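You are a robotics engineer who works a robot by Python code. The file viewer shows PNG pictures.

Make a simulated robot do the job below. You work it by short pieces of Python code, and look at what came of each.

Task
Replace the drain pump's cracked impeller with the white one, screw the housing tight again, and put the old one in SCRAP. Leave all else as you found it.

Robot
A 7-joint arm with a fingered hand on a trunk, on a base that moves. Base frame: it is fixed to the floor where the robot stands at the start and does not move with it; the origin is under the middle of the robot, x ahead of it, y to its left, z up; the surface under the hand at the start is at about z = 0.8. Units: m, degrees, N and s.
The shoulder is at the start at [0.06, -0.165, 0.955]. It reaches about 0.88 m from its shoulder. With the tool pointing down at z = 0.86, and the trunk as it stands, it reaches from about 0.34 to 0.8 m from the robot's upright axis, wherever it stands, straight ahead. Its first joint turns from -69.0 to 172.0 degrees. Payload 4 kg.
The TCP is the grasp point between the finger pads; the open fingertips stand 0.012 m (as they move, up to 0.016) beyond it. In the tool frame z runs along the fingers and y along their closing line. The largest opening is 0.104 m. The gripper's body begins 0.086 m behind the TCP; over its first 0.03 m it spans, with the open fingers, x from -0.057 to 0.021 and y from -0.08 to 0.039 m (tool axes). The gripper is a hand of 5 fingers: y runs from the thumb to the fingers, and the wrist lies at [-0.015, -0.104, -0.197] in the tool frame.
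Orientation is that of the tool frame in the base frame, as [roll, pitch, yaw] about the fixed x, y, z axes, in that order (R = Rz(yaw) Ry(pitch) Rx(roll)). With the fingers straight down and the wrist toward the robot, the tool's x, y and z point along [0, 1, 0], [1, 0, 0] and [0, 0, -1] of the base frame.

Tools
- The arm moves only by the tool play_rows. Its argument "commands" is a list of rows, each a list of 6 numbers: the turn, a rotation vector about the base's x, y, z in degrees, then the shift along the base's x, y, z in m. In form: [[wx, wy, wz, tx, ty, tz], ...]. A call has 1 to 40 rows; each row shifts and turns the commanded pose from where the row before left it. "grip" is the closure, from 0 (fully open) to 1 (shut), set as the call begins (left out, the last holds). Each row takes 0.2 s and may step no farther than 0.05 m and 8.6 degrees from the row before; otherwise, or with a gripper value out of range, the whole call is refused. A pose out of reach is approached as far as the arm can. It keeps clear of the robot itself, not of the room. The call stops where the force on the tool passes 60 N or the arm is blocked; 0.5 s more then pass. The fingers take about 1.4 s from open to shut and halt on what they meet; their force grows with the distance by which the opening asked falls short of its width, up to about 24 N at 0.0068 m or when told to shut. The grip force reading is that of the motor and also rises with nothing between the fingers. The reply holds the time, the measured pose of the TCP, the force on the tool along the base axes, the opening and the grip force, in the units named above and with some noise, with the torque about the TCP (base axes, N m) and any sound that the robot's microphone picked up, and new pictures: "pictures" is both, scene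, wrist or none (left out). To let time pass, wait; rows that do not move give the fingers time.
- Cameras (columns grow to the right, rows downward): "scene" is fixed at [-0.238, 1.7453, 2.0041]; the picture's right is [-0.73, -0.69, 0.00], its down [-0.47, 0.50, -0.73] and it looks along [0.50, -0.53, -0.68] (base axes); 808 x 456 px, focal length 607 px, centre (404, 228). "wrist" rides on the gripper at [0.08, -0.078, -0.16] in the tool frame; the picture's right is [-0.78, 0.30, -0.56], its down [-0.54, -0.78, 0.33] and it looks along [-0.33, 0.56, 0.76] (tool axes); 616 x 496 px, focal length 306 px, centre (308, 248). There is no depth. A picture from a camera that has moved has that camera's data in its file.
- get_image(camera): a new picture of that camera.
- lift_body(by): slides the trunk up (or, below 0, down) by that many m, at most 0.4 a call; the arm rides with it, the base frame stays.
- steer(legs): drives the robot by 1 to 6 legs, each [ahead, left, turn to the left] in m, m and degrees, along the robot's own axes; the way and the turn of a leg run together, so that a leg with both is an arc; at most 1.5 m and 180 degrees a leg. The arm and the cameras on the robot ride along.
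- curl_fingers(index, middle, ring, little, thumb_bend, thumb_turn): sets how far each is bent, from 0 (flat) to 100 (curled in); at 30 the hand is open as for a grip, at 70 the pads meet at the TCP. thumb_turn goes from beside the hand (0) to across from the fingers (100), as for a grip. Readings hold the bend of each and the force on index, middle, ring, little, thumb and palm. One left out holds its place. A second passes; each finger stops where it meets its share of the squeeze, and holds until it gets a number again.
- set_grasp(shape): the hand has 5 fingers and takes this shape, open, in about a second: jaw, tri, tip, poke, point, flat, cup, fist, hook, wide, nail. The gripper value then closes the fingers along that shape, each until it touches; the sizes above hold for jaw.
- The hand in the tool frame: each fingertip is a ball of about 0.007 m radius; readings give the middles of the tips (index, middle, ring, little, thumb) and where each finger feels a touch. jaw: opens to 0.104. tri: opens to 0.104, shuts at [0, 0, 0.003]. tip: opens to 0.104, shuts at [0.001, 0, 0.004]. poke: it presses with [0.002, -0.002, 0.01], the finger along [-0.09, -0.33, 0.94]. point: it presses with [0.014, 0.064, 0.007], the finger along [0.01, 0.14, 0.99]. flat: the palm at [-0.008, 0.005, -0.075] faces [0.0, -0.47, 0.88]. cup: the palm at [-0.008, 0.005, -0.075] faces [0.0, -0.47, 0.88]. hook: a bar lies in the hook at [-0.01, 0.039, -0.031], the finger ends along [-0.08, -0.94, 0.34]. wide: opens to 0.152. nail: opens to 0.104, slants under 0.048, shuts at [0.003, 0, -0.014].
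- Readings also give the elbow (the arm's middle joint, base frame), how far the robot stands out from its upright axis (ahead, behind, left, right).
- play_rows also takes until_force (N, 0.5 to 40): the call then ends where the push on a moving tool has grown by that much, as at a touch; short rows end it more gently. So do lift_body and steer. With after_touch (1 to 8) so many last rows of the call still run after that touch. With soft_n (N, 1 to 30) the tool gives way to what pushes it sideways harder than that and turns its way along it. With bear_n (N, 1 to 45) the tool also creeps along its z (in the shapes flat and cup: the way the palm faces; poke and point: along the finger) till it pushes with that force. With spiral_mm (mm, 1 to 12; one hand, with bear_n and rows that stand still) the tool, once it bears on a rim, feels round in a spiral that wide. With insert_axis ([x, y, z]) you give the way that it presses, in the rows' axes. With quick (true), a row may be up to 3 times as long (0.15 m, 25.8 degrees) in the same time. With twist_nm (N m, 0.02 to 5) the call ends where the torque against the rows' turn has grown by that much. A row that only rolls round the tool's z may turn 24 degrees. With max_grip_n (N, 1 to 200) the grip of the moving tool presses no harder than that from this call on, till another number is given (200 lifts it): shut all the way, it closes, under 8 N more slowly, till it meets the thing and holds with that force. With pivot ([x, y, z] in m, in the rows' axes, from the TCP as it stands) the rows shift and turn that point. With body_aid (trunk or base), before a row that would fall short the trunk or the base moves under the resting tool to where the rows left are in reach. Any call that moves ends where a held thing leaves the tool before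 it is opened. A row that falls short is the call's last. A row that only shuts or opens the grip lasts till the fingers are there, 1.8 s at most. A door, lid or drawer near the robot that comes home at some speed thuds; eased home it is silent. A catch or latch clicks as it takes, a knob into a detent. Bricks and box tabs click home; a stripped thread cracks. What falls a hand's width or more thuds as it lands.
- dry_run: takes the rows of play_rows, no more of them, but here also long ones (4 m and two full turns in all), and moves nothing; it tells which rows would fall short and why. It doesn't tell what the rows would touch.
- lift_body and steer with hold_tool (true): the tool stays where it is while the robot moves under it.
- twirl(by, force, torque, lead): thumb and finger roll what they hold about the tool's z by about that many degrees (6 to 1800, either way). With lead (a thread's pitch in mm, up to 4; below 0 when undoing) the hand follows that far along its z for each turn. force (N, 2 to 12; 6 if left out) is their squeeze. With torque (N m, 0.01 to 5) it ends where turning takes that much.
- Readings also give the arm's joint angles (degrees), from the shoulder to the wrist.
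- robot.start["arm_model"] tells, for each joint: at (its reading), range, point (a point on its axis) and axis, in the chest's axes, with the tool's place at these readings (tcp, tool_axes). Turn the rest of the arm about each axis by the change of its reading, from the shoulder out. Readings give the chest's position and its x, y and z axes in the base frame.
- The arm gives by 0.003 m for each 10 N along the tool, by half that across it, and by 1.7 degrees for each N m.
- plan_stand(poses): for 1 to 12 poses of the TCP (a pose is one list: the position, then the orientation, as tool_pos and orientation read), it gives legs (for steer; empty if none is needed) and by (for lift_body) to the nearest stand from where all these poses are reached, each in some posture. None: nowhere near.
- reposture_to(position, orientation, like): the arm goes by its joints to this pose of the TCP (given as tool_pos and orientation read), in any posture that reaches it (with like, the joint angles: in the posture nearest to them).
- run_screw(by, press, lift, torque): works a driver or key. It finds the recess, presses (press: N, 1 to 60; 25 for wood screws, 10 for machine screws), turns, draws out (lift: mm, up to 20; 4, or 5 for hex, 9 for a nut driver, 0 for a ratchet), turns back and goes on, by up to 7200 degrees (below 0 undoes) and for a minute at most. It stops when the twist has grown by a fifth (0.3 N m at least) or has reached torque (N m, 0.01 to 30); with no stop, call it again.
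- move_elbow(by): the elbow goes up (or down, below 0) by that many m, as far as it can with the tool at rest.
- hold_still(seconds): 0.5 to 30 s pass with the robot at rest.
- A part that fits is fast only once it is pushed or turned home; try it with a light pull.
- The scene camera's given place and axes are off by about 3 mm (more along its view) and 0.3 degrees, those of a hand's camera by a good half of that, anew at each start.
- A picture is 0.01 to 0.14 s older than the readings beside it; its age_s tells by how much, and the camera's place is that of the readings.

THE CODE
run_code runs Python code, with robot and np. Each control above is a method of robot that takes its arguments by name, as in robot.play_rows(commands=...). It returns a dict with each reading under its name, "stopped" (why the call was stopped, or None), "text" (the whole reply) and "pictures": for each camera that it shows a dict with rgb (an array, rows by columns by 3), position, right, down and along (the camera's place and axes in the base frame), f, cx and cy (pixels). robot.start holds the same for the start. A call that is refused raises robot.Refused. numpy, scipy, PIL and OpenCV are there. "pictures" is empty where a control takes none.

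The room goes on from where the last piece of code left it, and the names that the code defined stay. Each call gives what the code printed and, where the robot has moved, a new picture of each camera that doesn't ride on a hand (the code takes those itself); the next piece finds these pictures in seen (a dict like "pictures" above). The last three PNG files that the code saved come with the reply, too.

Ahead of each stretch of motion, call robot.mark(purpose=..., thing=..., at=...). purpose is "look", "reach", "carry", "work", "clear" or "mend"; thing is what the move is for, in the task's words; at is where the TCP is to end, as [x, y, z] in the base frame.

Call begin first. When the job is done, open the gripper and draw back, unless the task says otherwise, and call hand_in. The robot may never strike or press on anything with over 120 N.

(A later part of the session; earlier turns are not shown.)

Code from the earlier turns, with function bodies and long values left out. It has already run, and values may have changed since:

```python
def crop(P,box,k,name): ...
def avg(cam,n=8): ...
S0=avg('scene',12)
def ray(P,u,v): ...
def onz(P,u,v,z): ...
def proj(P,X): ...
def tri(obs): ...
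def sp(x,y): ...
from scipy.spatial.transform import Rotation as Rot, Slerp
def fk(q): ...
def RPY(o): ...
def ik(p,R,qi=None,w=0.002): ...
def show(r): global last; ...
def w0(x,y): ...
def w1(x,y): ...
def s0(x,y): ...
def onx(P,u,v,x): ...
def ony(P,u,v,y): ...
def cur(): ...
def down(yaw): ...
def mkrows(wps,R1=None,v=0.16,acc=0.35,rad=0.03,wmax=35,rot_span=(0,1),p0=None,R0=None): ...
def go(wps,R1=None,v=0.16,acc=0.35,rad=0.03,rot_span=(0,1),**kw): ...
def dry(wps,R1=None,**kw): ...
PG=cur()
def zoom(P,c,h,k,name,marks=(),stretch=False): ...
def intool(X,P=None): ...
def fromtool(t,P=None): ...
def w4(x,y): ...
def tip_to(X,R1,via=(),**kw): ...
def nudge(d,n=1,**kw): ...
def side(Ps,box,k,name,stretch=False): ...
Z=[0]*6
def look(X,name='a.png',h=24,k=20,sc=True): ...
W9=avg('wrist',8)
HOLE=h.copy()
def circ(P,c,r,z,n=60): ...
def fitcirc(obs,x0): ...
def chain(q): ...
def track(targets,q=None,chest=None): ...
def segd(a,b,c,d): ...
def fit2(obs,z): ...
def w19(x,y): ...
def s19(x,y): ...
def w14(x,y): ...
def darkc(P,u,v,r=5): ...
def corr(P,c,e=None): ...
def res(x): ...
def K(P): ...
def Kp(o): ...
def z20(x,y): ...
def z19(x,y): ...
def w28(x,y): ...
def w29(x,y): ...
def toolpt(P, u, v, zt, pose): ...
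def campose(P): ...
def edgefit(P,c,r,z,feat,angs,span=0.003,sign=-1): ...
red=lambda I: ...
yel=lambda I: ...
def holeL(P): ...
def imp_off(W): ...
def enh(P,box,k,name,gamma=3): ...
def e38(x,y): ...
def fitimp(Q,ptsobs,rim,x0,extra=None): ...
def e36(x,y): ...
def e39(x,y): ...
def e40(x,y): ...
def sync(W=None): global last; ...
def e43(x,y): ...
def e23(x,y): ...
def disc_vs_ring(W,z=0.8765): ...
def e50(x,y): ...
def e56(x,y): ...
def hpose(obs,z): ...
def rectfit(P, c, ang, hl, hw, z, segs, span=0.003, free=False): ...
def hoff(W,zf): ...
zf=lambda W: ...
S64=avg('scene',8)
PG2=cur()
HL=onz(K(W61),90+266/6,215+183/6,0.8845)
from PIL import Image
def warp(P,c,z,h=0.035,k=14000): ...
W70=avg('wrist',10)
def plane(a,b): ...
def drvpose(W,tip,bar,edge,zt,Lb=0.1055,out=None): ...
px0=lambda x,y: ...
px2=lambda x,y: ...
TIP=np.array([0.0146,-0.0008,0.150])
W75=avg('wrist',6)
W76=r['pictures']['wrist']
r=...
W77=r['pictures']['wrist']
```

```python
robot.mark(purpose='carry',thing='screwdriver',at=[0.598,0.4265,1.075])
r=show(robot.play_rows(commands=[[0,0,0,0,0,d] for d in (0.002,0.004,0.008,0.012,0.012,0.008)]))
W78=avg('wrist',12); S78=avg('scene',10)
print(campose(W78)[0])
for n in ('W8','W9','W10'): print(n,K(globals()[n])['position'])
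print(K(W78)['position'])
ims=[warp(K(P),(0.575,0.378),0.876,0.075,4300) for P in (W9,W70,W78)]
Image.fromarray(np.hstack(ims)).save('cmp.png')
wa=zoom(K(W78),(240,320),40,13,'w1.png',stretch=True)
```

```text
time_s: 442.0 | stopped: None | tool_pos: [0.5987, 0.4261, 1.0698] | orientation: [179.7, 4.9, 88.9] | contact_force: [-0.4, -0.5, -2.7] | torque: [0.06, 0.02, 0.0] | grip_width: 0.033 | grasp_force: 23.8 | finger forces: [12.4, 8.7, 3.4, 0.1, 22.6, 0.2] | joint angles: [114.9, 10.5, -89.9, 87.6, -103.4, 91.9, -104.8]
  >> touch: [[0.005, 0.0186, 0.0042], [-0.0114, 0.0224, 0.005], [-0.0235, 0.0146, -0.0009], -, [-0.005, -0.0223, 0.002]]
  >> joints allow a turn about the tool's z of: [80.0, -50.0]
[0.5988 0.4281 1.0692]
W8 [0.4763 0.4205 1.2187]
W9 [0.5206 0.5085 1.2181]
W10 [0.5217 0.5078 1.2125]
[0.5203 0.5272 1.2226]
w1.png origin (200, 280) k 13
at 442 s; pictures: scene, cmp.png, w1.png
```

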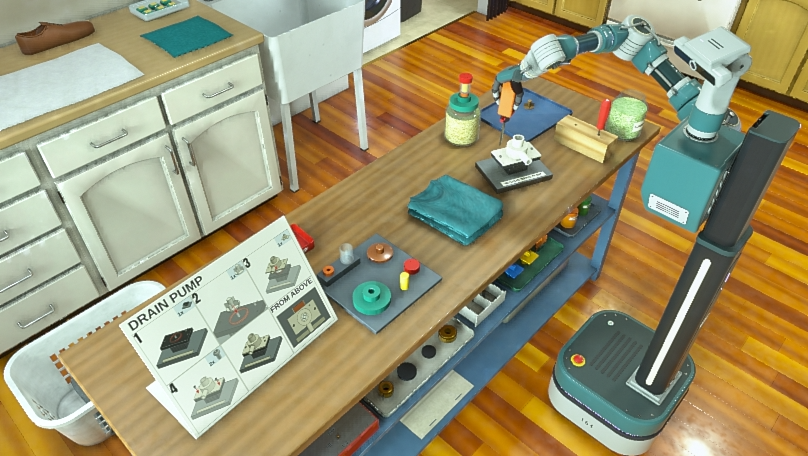

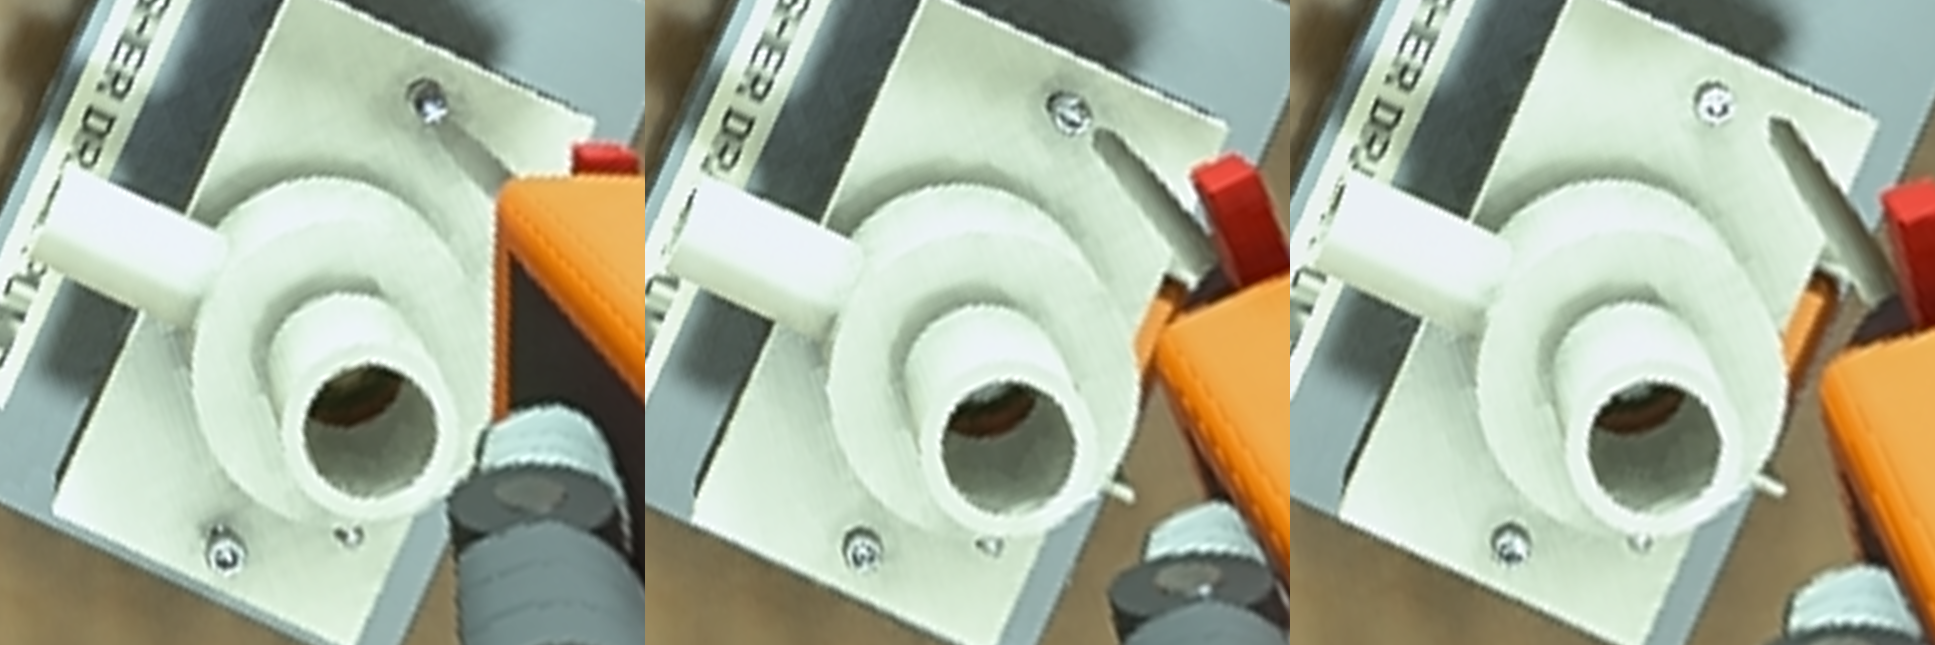

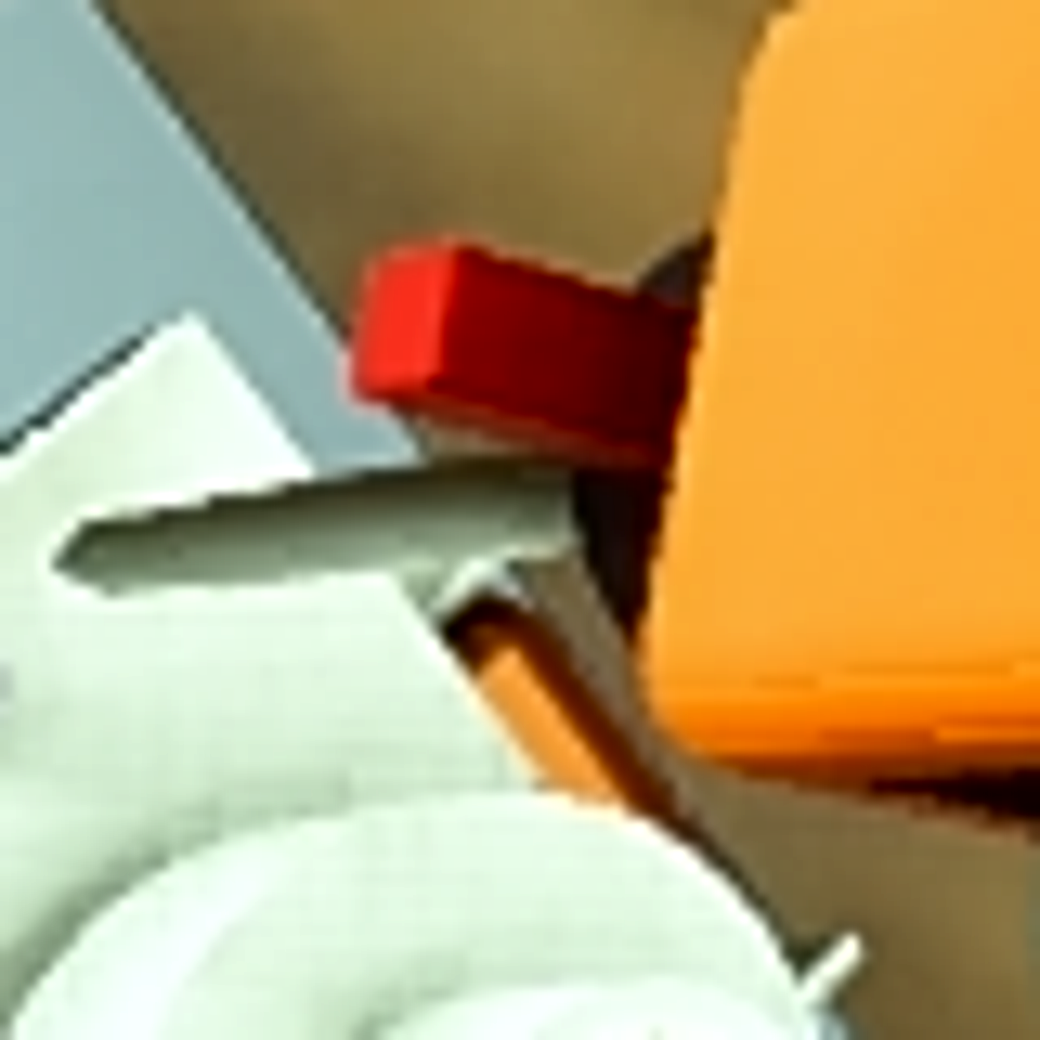

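```python
ims=[np.vstack([warp(K(P),(0.598,0.430),0.876,0.012,20000),warp(K(P),(0.551,0.327),0.876,0.012,20000)]) for P in (W9,W70,W78)]
Image.fromarray(np.hstack(ims)).save('cmp.png')
o=0.02828
for zt in (0.146,0.149,0.152):
    d=drvpose(W78,px2(62,566),px2(405,322),(px2(748,80),px2(645,640)),zt,out=o); print(d,campose(W78)[1].apply(d[1]), fromtool(d[0],campose(W78)))
sa=zoom(S78,proj(S78,[HL[0],HL[1],0.99]),40,12,'s1.png',marks=[fromtool(drvpose(W78,px2(62,566),px2(405,322),(px2(748,80),px2(645,640)),zt,out=o)[0],campose(W78)) for zt in (0.149,)])
print(HOLE, PG, PG2)
```

```text
(array([0.023, 0.   , 0.146]), array([0.1486, 0.0217, 0.9887]), np.float64(-14.198170627237667), array([ 0.0011, -0.0032,  0.    ])) [ 0.0289  0.0615 -0.9977] [0.5999 0.4384 0.9218]
(array([0.0225, 0.0008, 0.149 ]), array([0.1499, 0.0192, 0.9885]), np.float64(-14.198170627237667), array([-0.0001, -0.0021,  0.    ])) [ 0.0264  0.0628 -0.9977] [0.6007 0.4375 0.9188]
(array([0.0219, 0.0016, 0.152 ]), array([0.1511, 0.0167, 0.9884]), np.float64(-14.19817062723766), array([-0.0014, -0.001 ,  0.    ])) [ 0.0238  0.0641 -0.9977] [0.6015 0.4366 0.9159]
s1.png origin (463, 86) k 12
[0.5318 0.091  0.8633] (array([0.5287, 0.0918, 0.9702]), Rotation.from_matrix(array([[ 0.0157,  0.9999, -0.0034],
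                            [ 0.9999, -0.0157,  0.0053],
                            [ 0.0052, -0.0035, -1.    ]]))) (array([0.5354, 0.0971, 0.9708]), Rotation.from_matrix(array([[-0.011 ,  0.9999, -0.01  ],
                            [ 0.9993,  0.0106, -0.036 ],
                            [-0.0359, -0.0104, -0.9993]])))
at 442 s; pictures: cmp.png, s1.png
```

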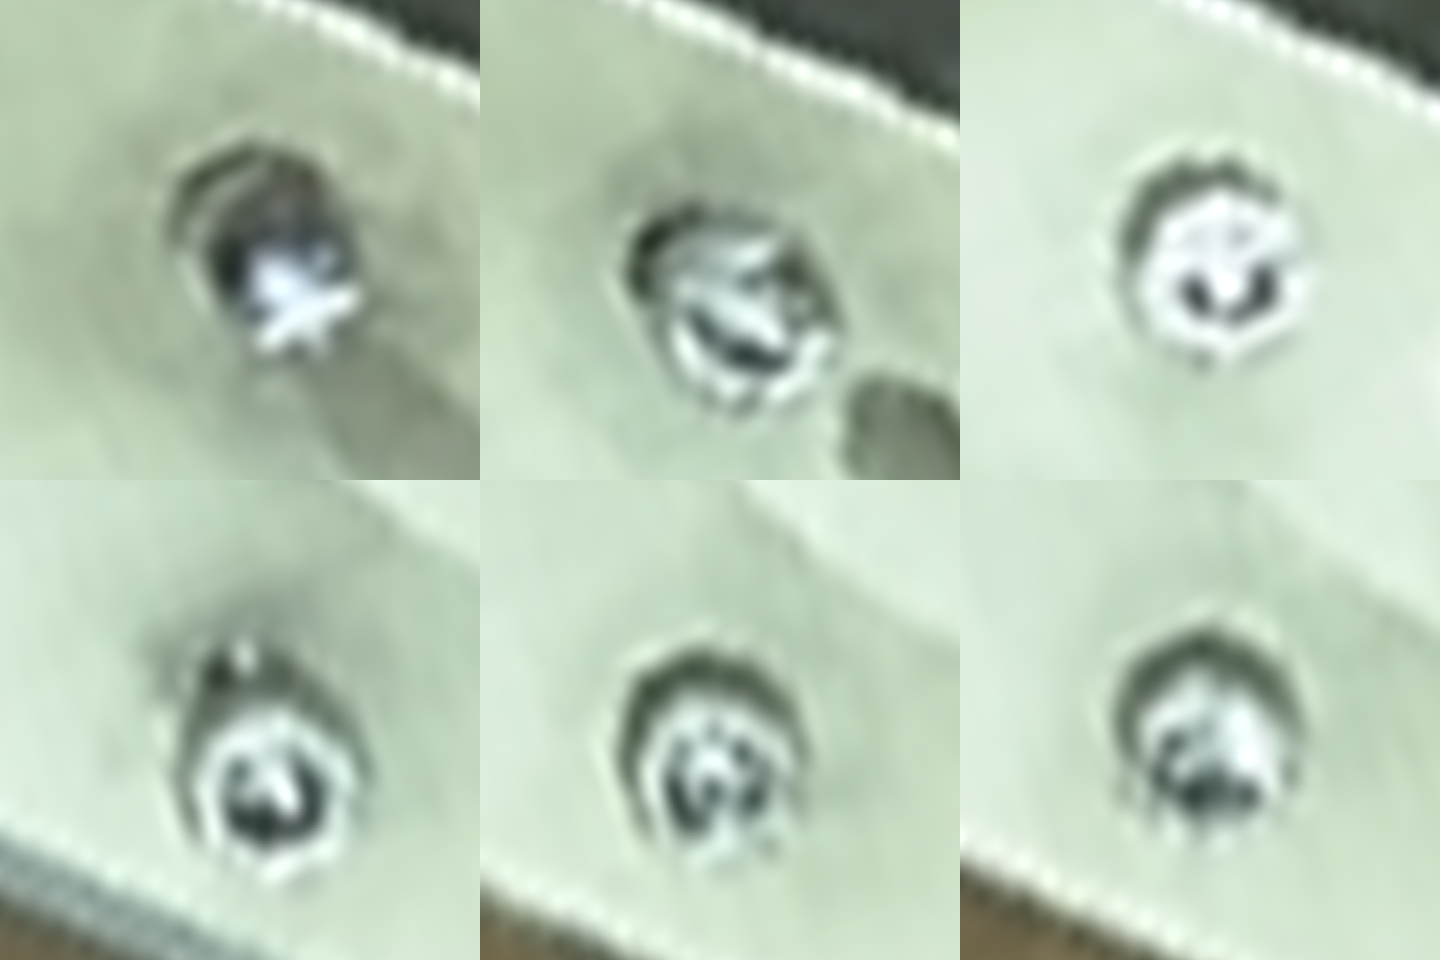

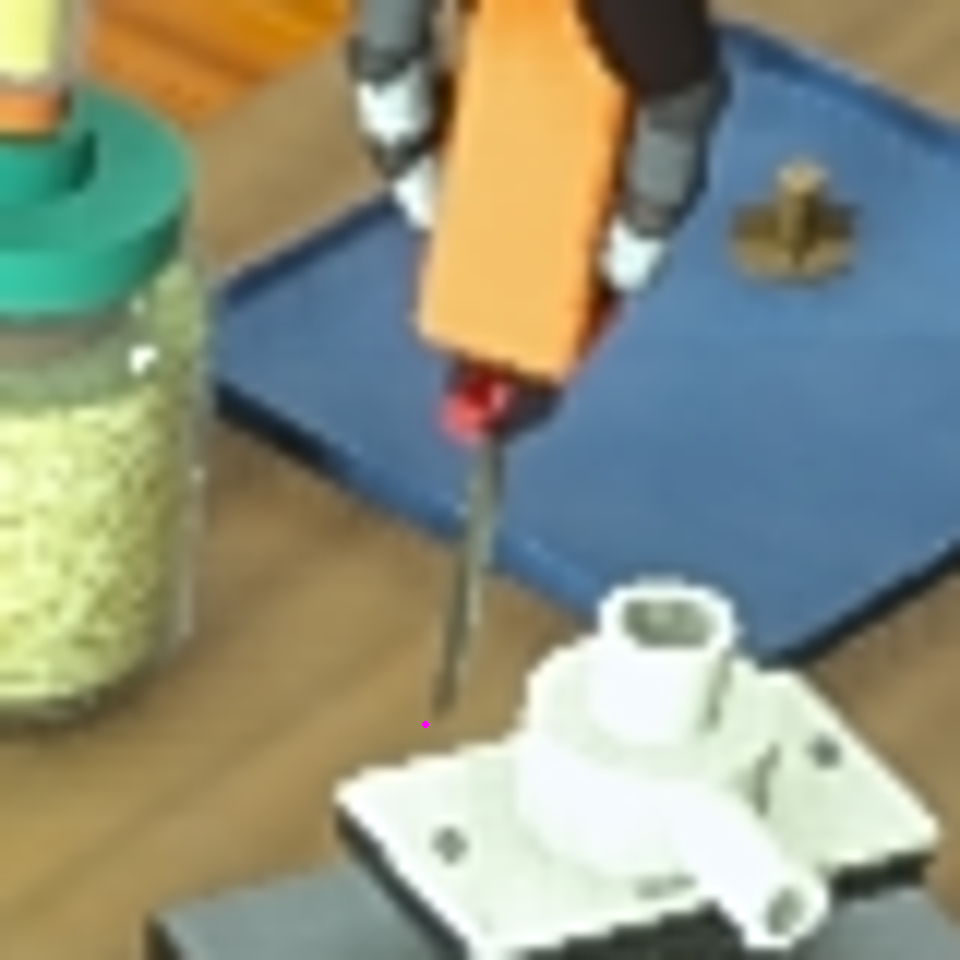

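```python
sync(W78); p,R=cur()
TIP=np.array([0.0225,0.0008,0.149]); DAX=np.array([0.150,0.019,0.9885]); DAX/=np.linalg.norm(DAX)
HB=np.array([0.5322,0.095,0.864])
def boxpts(lo,hi,n=14):
    g=np.stack(np.meshgrid(*[np.linspace(a,b,n) for a,b in zip(lo,hi)]),-1).reshape(-1,3); return g
FIST=boxpts([-0.058,-0.052,-0.129],[0.028,0.041,-0.012])
BP=np.array([0.014,0.063,0.0])
def one(pt,Rt):
    rv=np.degrees((Rt*R.inv()).as_rotvec()); return [[*rv,*(pt-p)]]
for psi in (12,):
  u=np.array([np.sin(np.radians(psi)),-np.cos(np.radians(psi)),0])
  for Y in (20,35,50,65):
    for th in (25,32):
        Rt=Rot.from_rotvec(np.cross([0,0,-1.],u)*np.radians(th))*down(Y)
        ball=np.array([HB[0],HB[1],0.9035])-u*0.026
        tc=ball-Rt.apply(BP)
        Pn=tc+Rt.apply(FIST)-[HB[0],HB[1],0]
        a=np.abs(Pn@u)-0.023; b=np.abs(Pn@np.cross([0,0,1],u))-0.018; c=np.maximum(0.917-Pn[:,2],Pn[:,2]-1.026)
        dist=np.linalg.norm(np.maximum(np.c_[a,b,c],0),axis=1).min()
        Pw=tc+Rt.apply(FIST); dr=np.hypot(np.maximum(np.hypot(Pw[:,0]-0.448,Pw[:,1]-0.098)-0.014,0),np.maximum(Pw[:,2]-0.993,0)).min()
        f=Rt.apply([0.01,0.14,0.99])
        t=robot.dry_run(commands=one(tc,Rt))['text']
        print(psi,Y,th,tc.round(3),'clear',round(dist,3),'red',round(dr,3),'lowest',Pw[:,2].min().round(3),'lean',np.degrees(np.arctan2(f@u,-f[2])).round(),'|',t[:200].replace('\n',' ; '))
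```

```text
12 20 25 [0.493 0.169 0.878] clear 0.028 red 0.009 lowest 0.865 lean 33.0 | every row is in reach ; fingertips at the last pose, as now bent (base frame): [[0.507, 0.149, 0.884], [0.492, 0.139, 0.886], [0.472, 0.144, 0.887], [0.465, 0.125, 0.908], [0.479, 0.188, 0.865]]
12 20 32 [0.494 0.166 0.871] clear 0.029 red 0.009 lowest 0.852 lean 40.0 | every row is in reach ; fingertips at the last pose, as now bent (base frame): [[0.507, 0.146, 0.88], [0.493, 0.136, 0.883], [0.473, 0.142, 0.882], [0.465, 0.125, 0.906], [0.48, 0.183, 0.856]]
12 35 25 [0.48  0.159 0.881] clear 0.023 red 0.0 lowest 0.867 lean 32.0 | every row is in reach ; fingertips at the last pose, as now bent (base frame): [[0.498, 0.143, 0.886], [0.487, 0.129, 0.889], [0.467, 0.13, 0.892], [0.466, 0.11, 0.915], [0.46, 0.174, 0.87]]
12 35 32 [0.481 0.156 0.876] clear 0.024 red 0.0 lowest 0.855 lean 39.0 | every row is in reach ; fingertips at the last pose, as now bent (base frame): [[0.499, 0.14, 0.882], [0.487, 0.128, 0.887], [0.467, 0.129, 0.89], [0.466, 0.112, 0.914], [0.461, 0.169, 0.862]]
12 50 25 [0.47  0.146 0.886] clear 0.018 red 0.0 lowest 0.872 lean 31.0 | every row is in reach ; fingertips at the last pose, as now bent (base frame): [[0.492, 0.135, 0.889], [0.485, 0.119, 0.894], [0.465, 0.116, 0.899], [0.471, 0.097, 0.921], [0.446, 0.156, 0.877]]
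12 50 32 [0.471 0.144 0.882] clear 0.019 red 0.0 lowest 0.861 lean 38.0 | every row is in reach ; fingertips at the last pose, as now bent (base frame): [[0.492, 0.133, 0.886], [0.485, 0.118, 0.893], [0.465, 0.115, 0.898], [0.471, 0.099, 0.923], [0.447, 0.152, 0.871]]
12 65 25 [0.464 0.132 0.892] clear 0.013 red 0.0 lowest 0.88 lean 29.0 | every row is in reach ; fingertips at the last pose, as now bent (base frame): [[0.488, 0.126, 0.892], [0.485, 0.109, 0.898], [0.467, 0.101, 0.906], [0.48, 0.085, 0.928], [0.438, 0.135, 0.886]]
12 65 32 [0.465 0.13  0.889] clear 0.014 red 0.0 lowest 0.871 lean 36.0 | every row is in reach ; fingertips at the last pose, as now bent (base frame): [[0.488, 0.124, 0.891], [0.485, 0.109, 0.899], [0.467, 0.101, 0.907], [0.48, 0.088, 0.93], [0.438, 0.132, 0.882]]
at 442 s; pictures: scene
```

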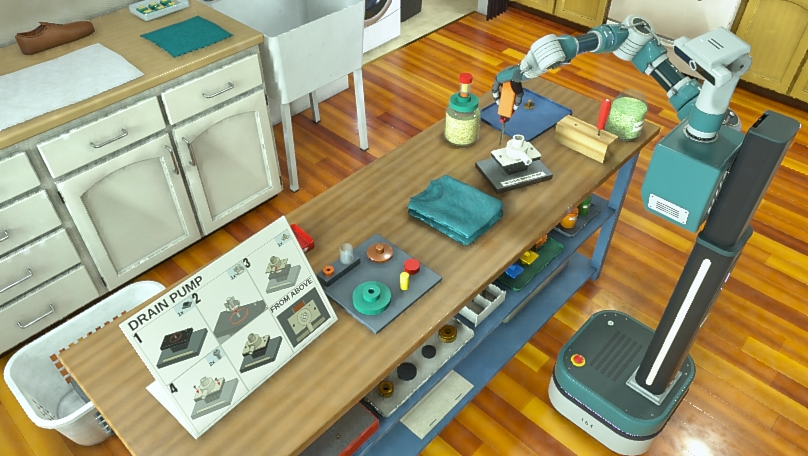

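```python
R0=down(76); a=R0.apply(DAX); w=np.cross(a,[0,0,-1.]); w*=np.arcsin(np.linalg.norm(w))/np.linalg.norm(w)
RB=Rot.from_rotvec(w)*R0
print(RB.as_euler('xyz',degrees=True),RB.apply(DAX), 'bar dir',RB.apply([np.cos(np.radians(-14.2)),np.sin(np.radians(-14.2)),-0.147]))
sync(W78); p,R=cur()
X=HB+[0,0,0.014]; T=X-RB.apply(TIP)
robot.mark(purpose='carry',thing='screwdriver',at=list(T))
wps=[[p[0]-0.002,p[1]-0.005,1.112],[0.565,0.30,1.112],[T[0],T[1]+0.01,1.075],T]
dry(wps,RB)
r=go(wps,RB,v=0.18,rad=0.03,rot_span=(0.1,0.85))
W79=avg('wrist',10); S79=avg('scene',10)
print(campose(W79)[0], fromtool(TIP,campose(W79)))
za=zoom(K(W79),(207,325),20,24,'z.png',marks=[HB,fromtool(TIP,campose(W79))],stretch=True)
sa=zoom(S79,proj(S79,HB+[0,0,0.02]),20,24,'s1.png',marks=[HB,fromtool(TIP,campose(W79))])
Image.fromarray(W79['rgb']).resize((1232,992),Image.BICUBIC).save('w.png')
```

```text
[-178.8989    8.627    76.0831] [ 0.  0. -1.] bar dir [0.0007 1.0107 0.0046]
every row is in reach
fingertips at the last pose, as now bent (base frame): [[0.558, 0.093, 1.023], [0.559, 0.075, 1.025], [0.544, 0.063, 1.032], [0.564, 0.044, 1.046], [0.507, 0.094, 1.028]]
time_s: 445.2 | stopped: None | tool_pos: [0.5338, 0.0927, 1.0285] | orientation: [-178.6, 8.6, 76.0] | contact_force: [-0.9, 0.5, -3.4] | torque: [0.03, -0.02, 0.04] | grip_width: 0.0332 | grasp_force: 24.1 | finger forces: [10.8, 7.6, 6.1, 0.0, 21.1, 0.0] | joint angles: [115.0, 62.0, -92.2, 119.2, -106.7, 96.1, -115.6]
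  >> touch: [[0.0046, 0.0181, 0.0047], [-0.0116, 0.0228, 0.0054], [-0.0226, 0.0162, -0.0016], -, [-0.0075, -0.0213, 0.0021]]
  >> joints allow a turn about the tool's z of: [140.0, -40.0]
[0.5359 0.0918 1.0289] [0.5334 0.0925 0.8782]
z.png origin (187, 305) k 24
s1.png origin (556, 100) k 24
at 445 s; pictures: scene, z.png, s1.png, w.png
```

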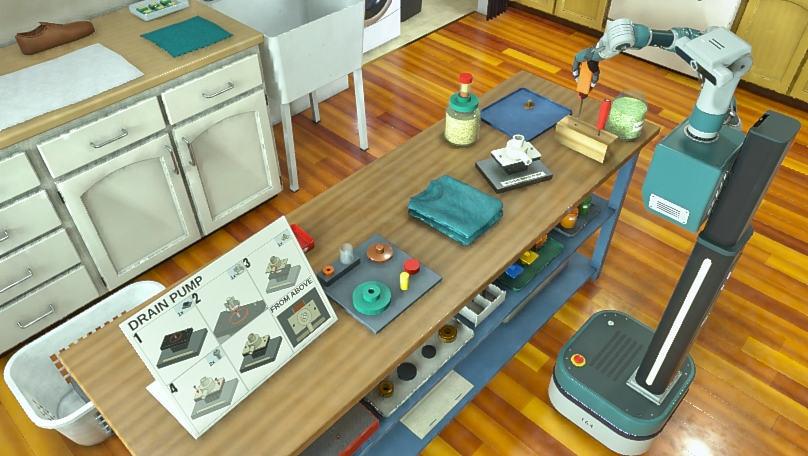

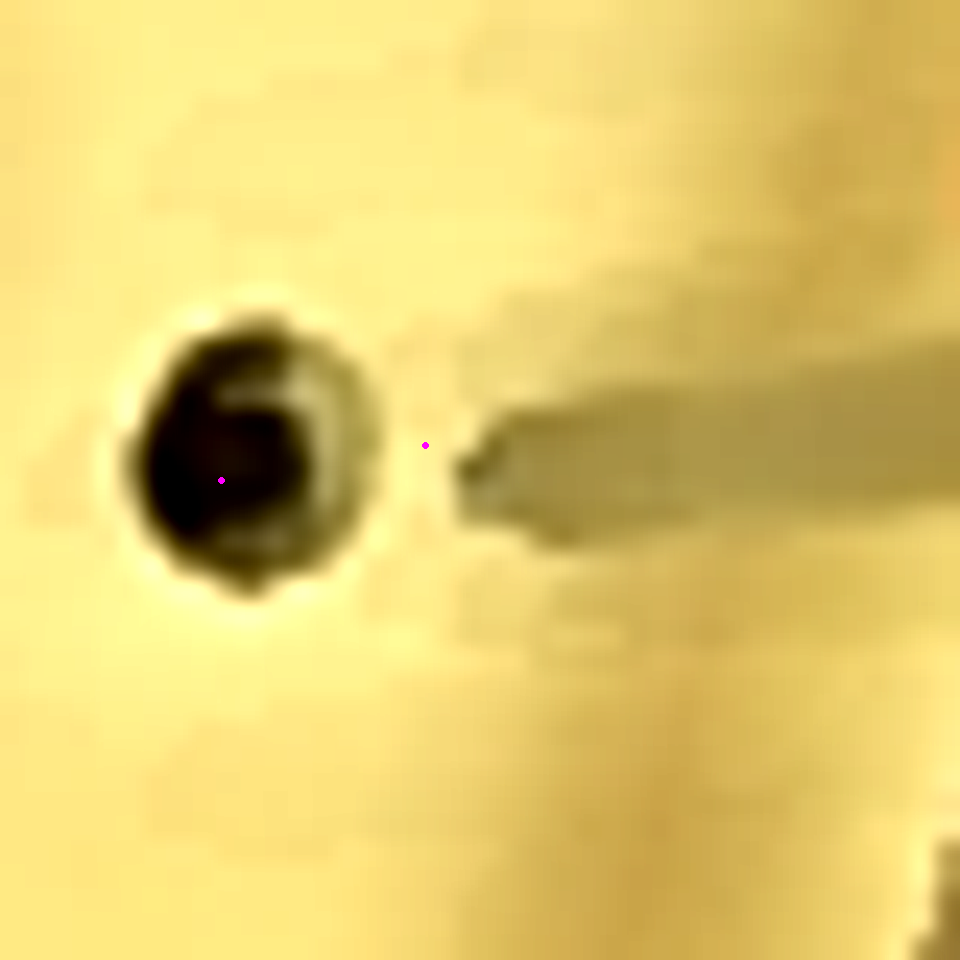

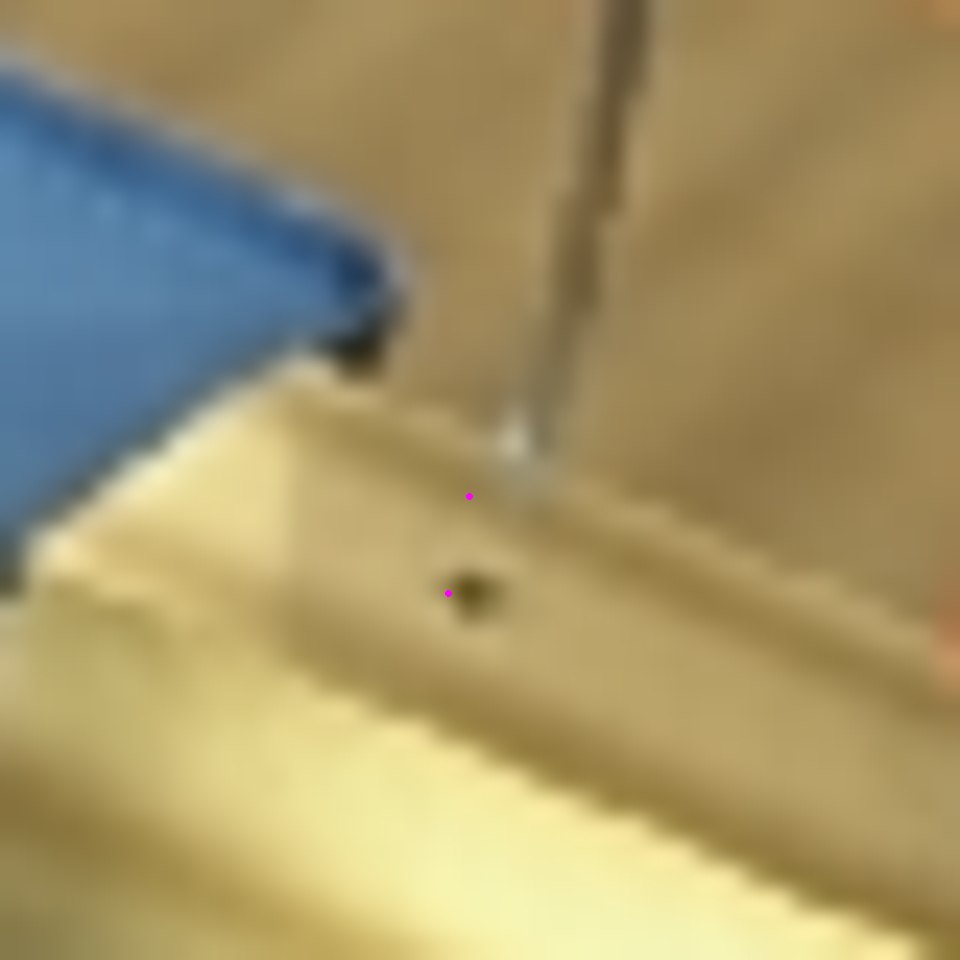

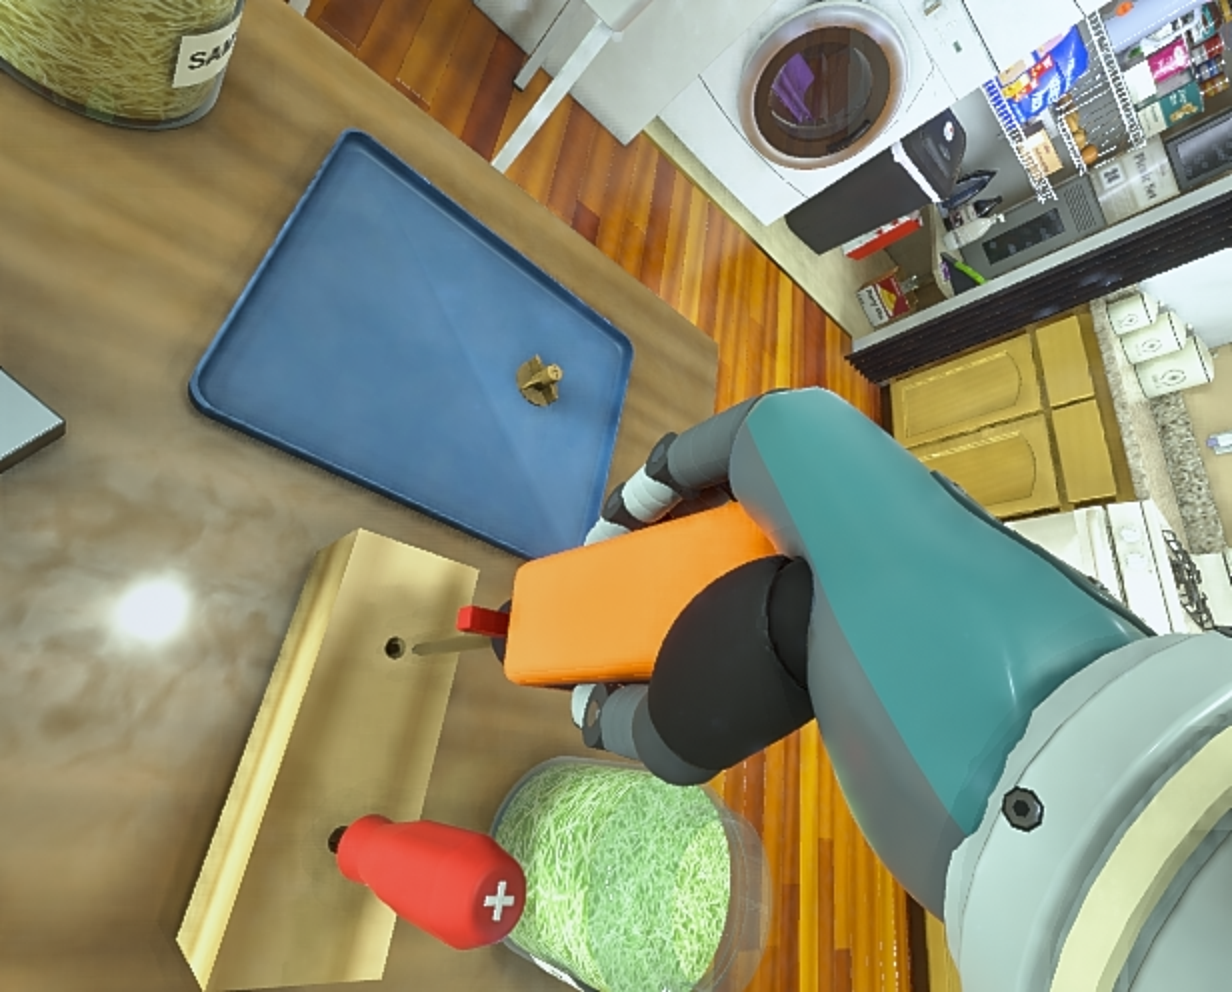

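```python
for dz in (0.011,0.014,0.017):
    print(dz, onz(*za(468,483),0.864+dz)-onz(*za(255,458),0.864), onz(*sa(515,488),0.864+dz)-onz(*sa(470,595),0.864))
wa=zoom(K(W79),(240,320),40,13,'w1.png',stretch=True)
print(fromtool([-0.0075,-0.0257,0.002]))
```

```text
0.011 [-0.0005 -0.0049  0.011 ] [ 0.0024 -0.0117  0.011 ]
0.014 [-0.001  -0.0036  0.014 ] [ 0.0004 -0.0073  0.014 ]
0.017 [-0.0014 -0.0024  0.017 ] [-0.0017 -0.0029  0.017 ]
w1.png origin (200, 280) k 13
[0.507  0.0915 1.0283]
at 445 s; pictures: w1.png
```

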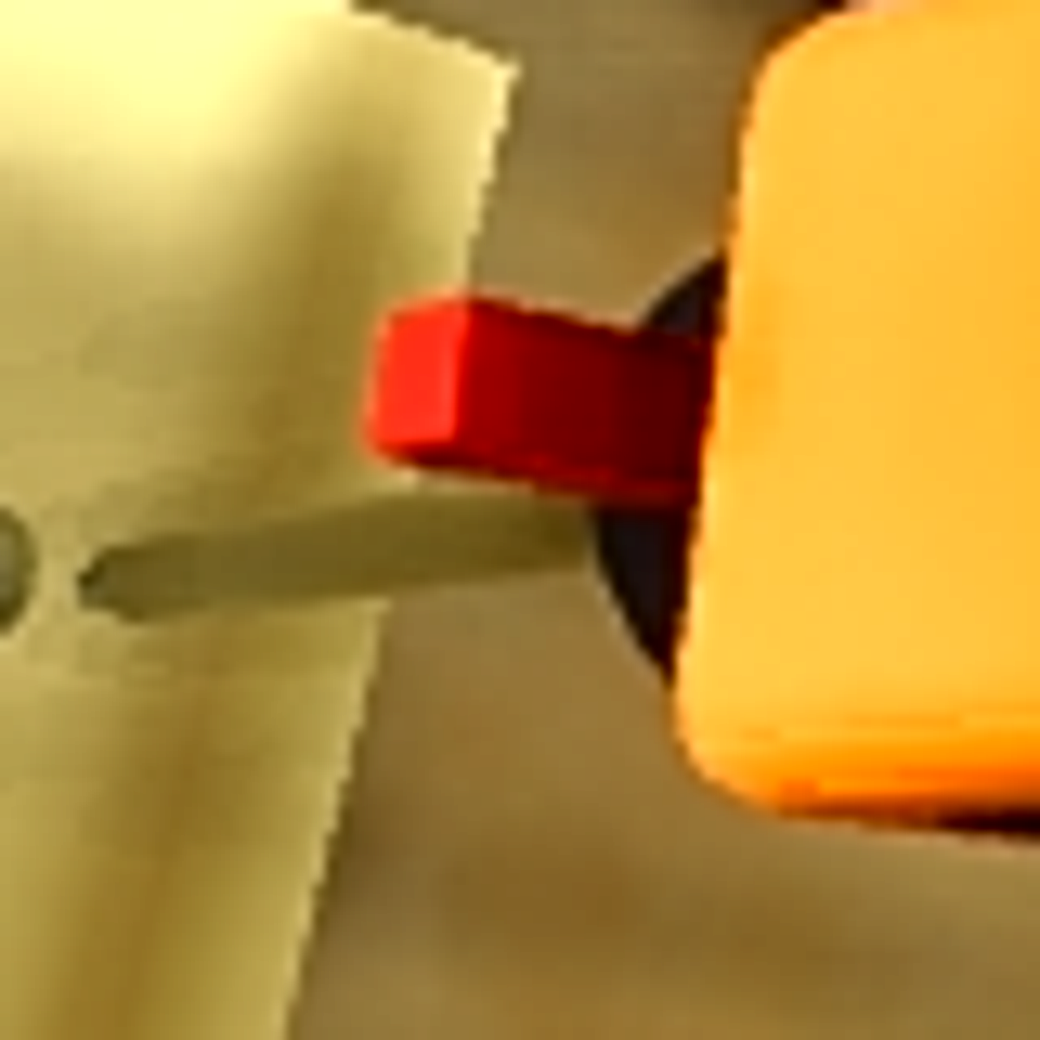

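```python
d=drvpose(W79,px2(88,590),px2(420,378),(px2(742,130),px2(680,690)),0.148,out=o); aw=campose(W79)[1].apply(d[1]); print(d,aw)
sync(W79); p,R=cur(); TIP=d[0]
wv=np.degrees(np.cross(aw,[0,0,-1.])); print(wv)
robot.mark(purpose='carry',thing='screwdriver',at=[0.536,0.095,0.949])
rows=[[*(wv/2),0.0006,0.0016,-0.003],[*(wv/2),0.0006,0.0016,-0.004],[0,0,0,0,0,-0.004]]+[[0,0,0,0,0,-0.005]]*15
r=show(robot.play_rows(commands=rows,pivot=list(R.apply(TIP)),until_force=4))
W80=avg('wrist',6); S80=avg('scene',6)
print(campose(W80)[0])
Image.fromarray(W80['rgb']).resize((1232,992),Image.BICUBIC).save('w.png')
sa=zoom(S80,proj(S80,HB+[0,0,0.08]),60,8,'s1.png')
```

```text
(array([ 0.0201, -0.0001,  0.148 ]), array([0.1397, 0.015 , 0.9901]), np.float64(-18.433154473275753), array([-0.0008, -0.0024,  0.    ])) [-0.0095 -0.0073 -0.9999]
[ 0.4201 -0.5415  0.    ]
time_s: 449.1 | stopped: stopped in row 17: the force on the tool changed by as much as was asked; the commanded pose now lies on the row's line, as far along as the tool got | tool_pos: [0.5337, 0.0959, 0.9579] | orientation: [-179.2, 8.2, 76.0] | contact_force: [-0.9, 1.0, -4.4] | torque: [0.0, 0.0, 0.0] | grip_width: 0.0322 | grasp_force: 23.8 | finger forces: [9.5, 8.6, 3.1, 0.1, 20.8, 0.0] | joint angles: [107.5, 64.1, -96.6, 124.2, -115.6, 89.8, -109.7]
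  >> touch: [[0.0066, 0.0171, 0.0037], [-0.012, 0.0225, 0.0054], [-0.0269, 0.0252, -0.0674], -, [-0.0074, -0.0229, 0.0011]]
  >> joints allow a turn about the tool's z of: [300.0, -40.0]
  >> stopped in row 17: the force on the tool changed by as much as was asked; the commanded pose now lies on the row's line, as far along as the tool got
[0.5347 0.0953 0.958 ]
s1.png origin (519, 44) k 8
at 449 s; pictures: scene, w.png, s1.png
```

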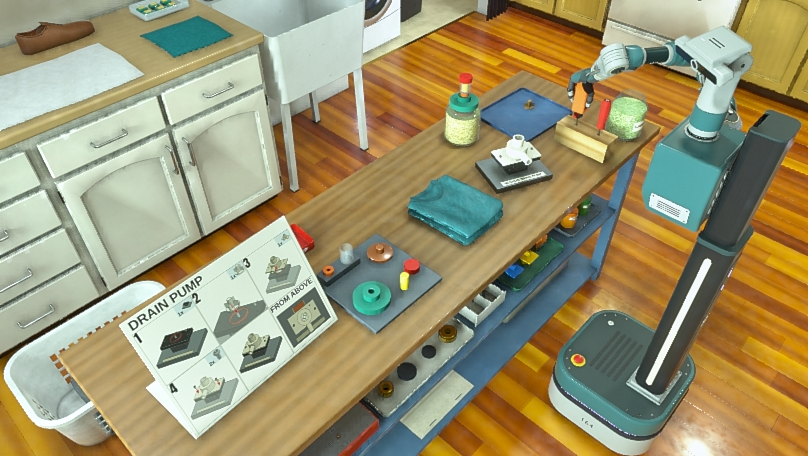

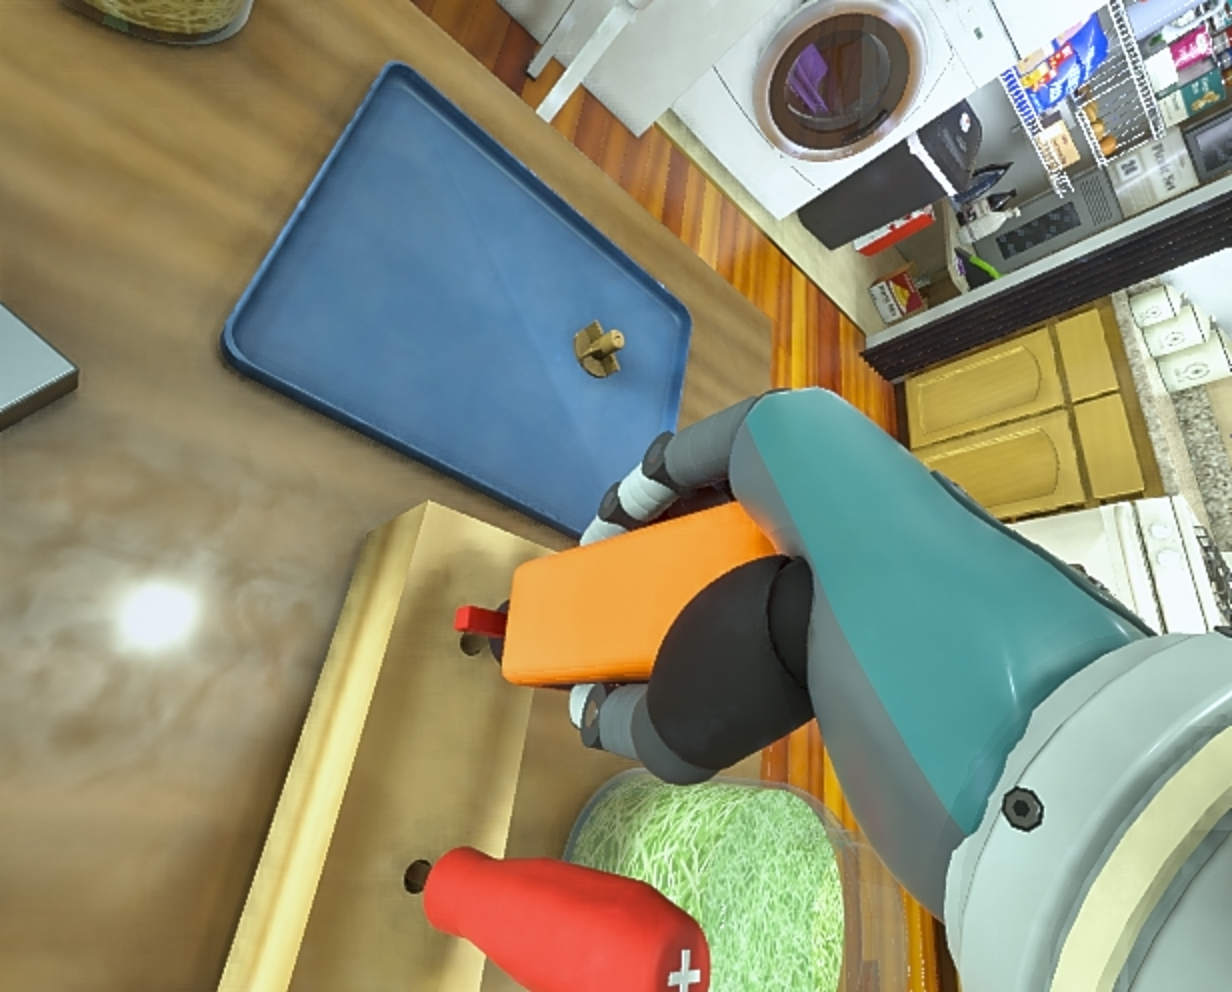

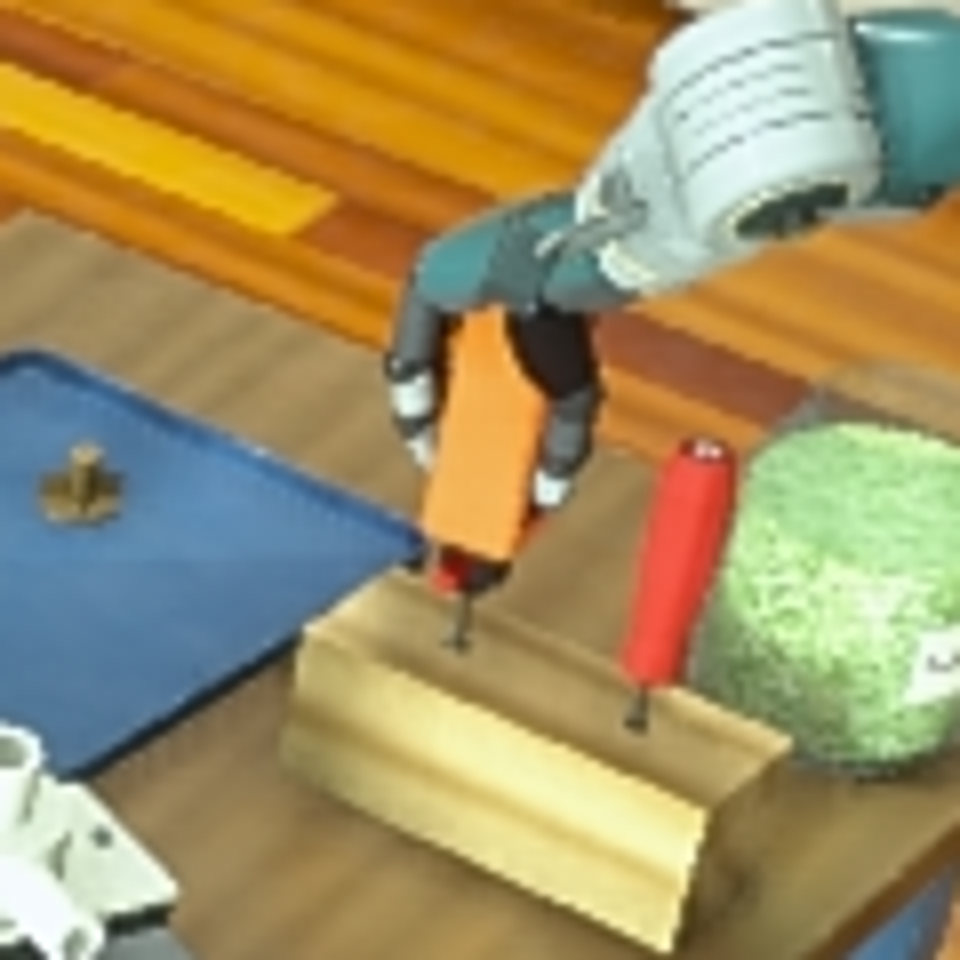

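```python
im=np.hstack([P['rgb'][80:140,560:610] for P in (S0,S64,S80)])
Image.fromarray(im).resize((im.shape[1]*13,im.shape[0]*13),Image.BICUBIC).save('cmp.png')
wa=zoom(K(W80),(240,320),40,13,'w1.png',marks=[HB],stretch=True)
```

```text
w1.png origin (200, 280) k 13
at 449 s; pictures: cmp.png, w1.png
```

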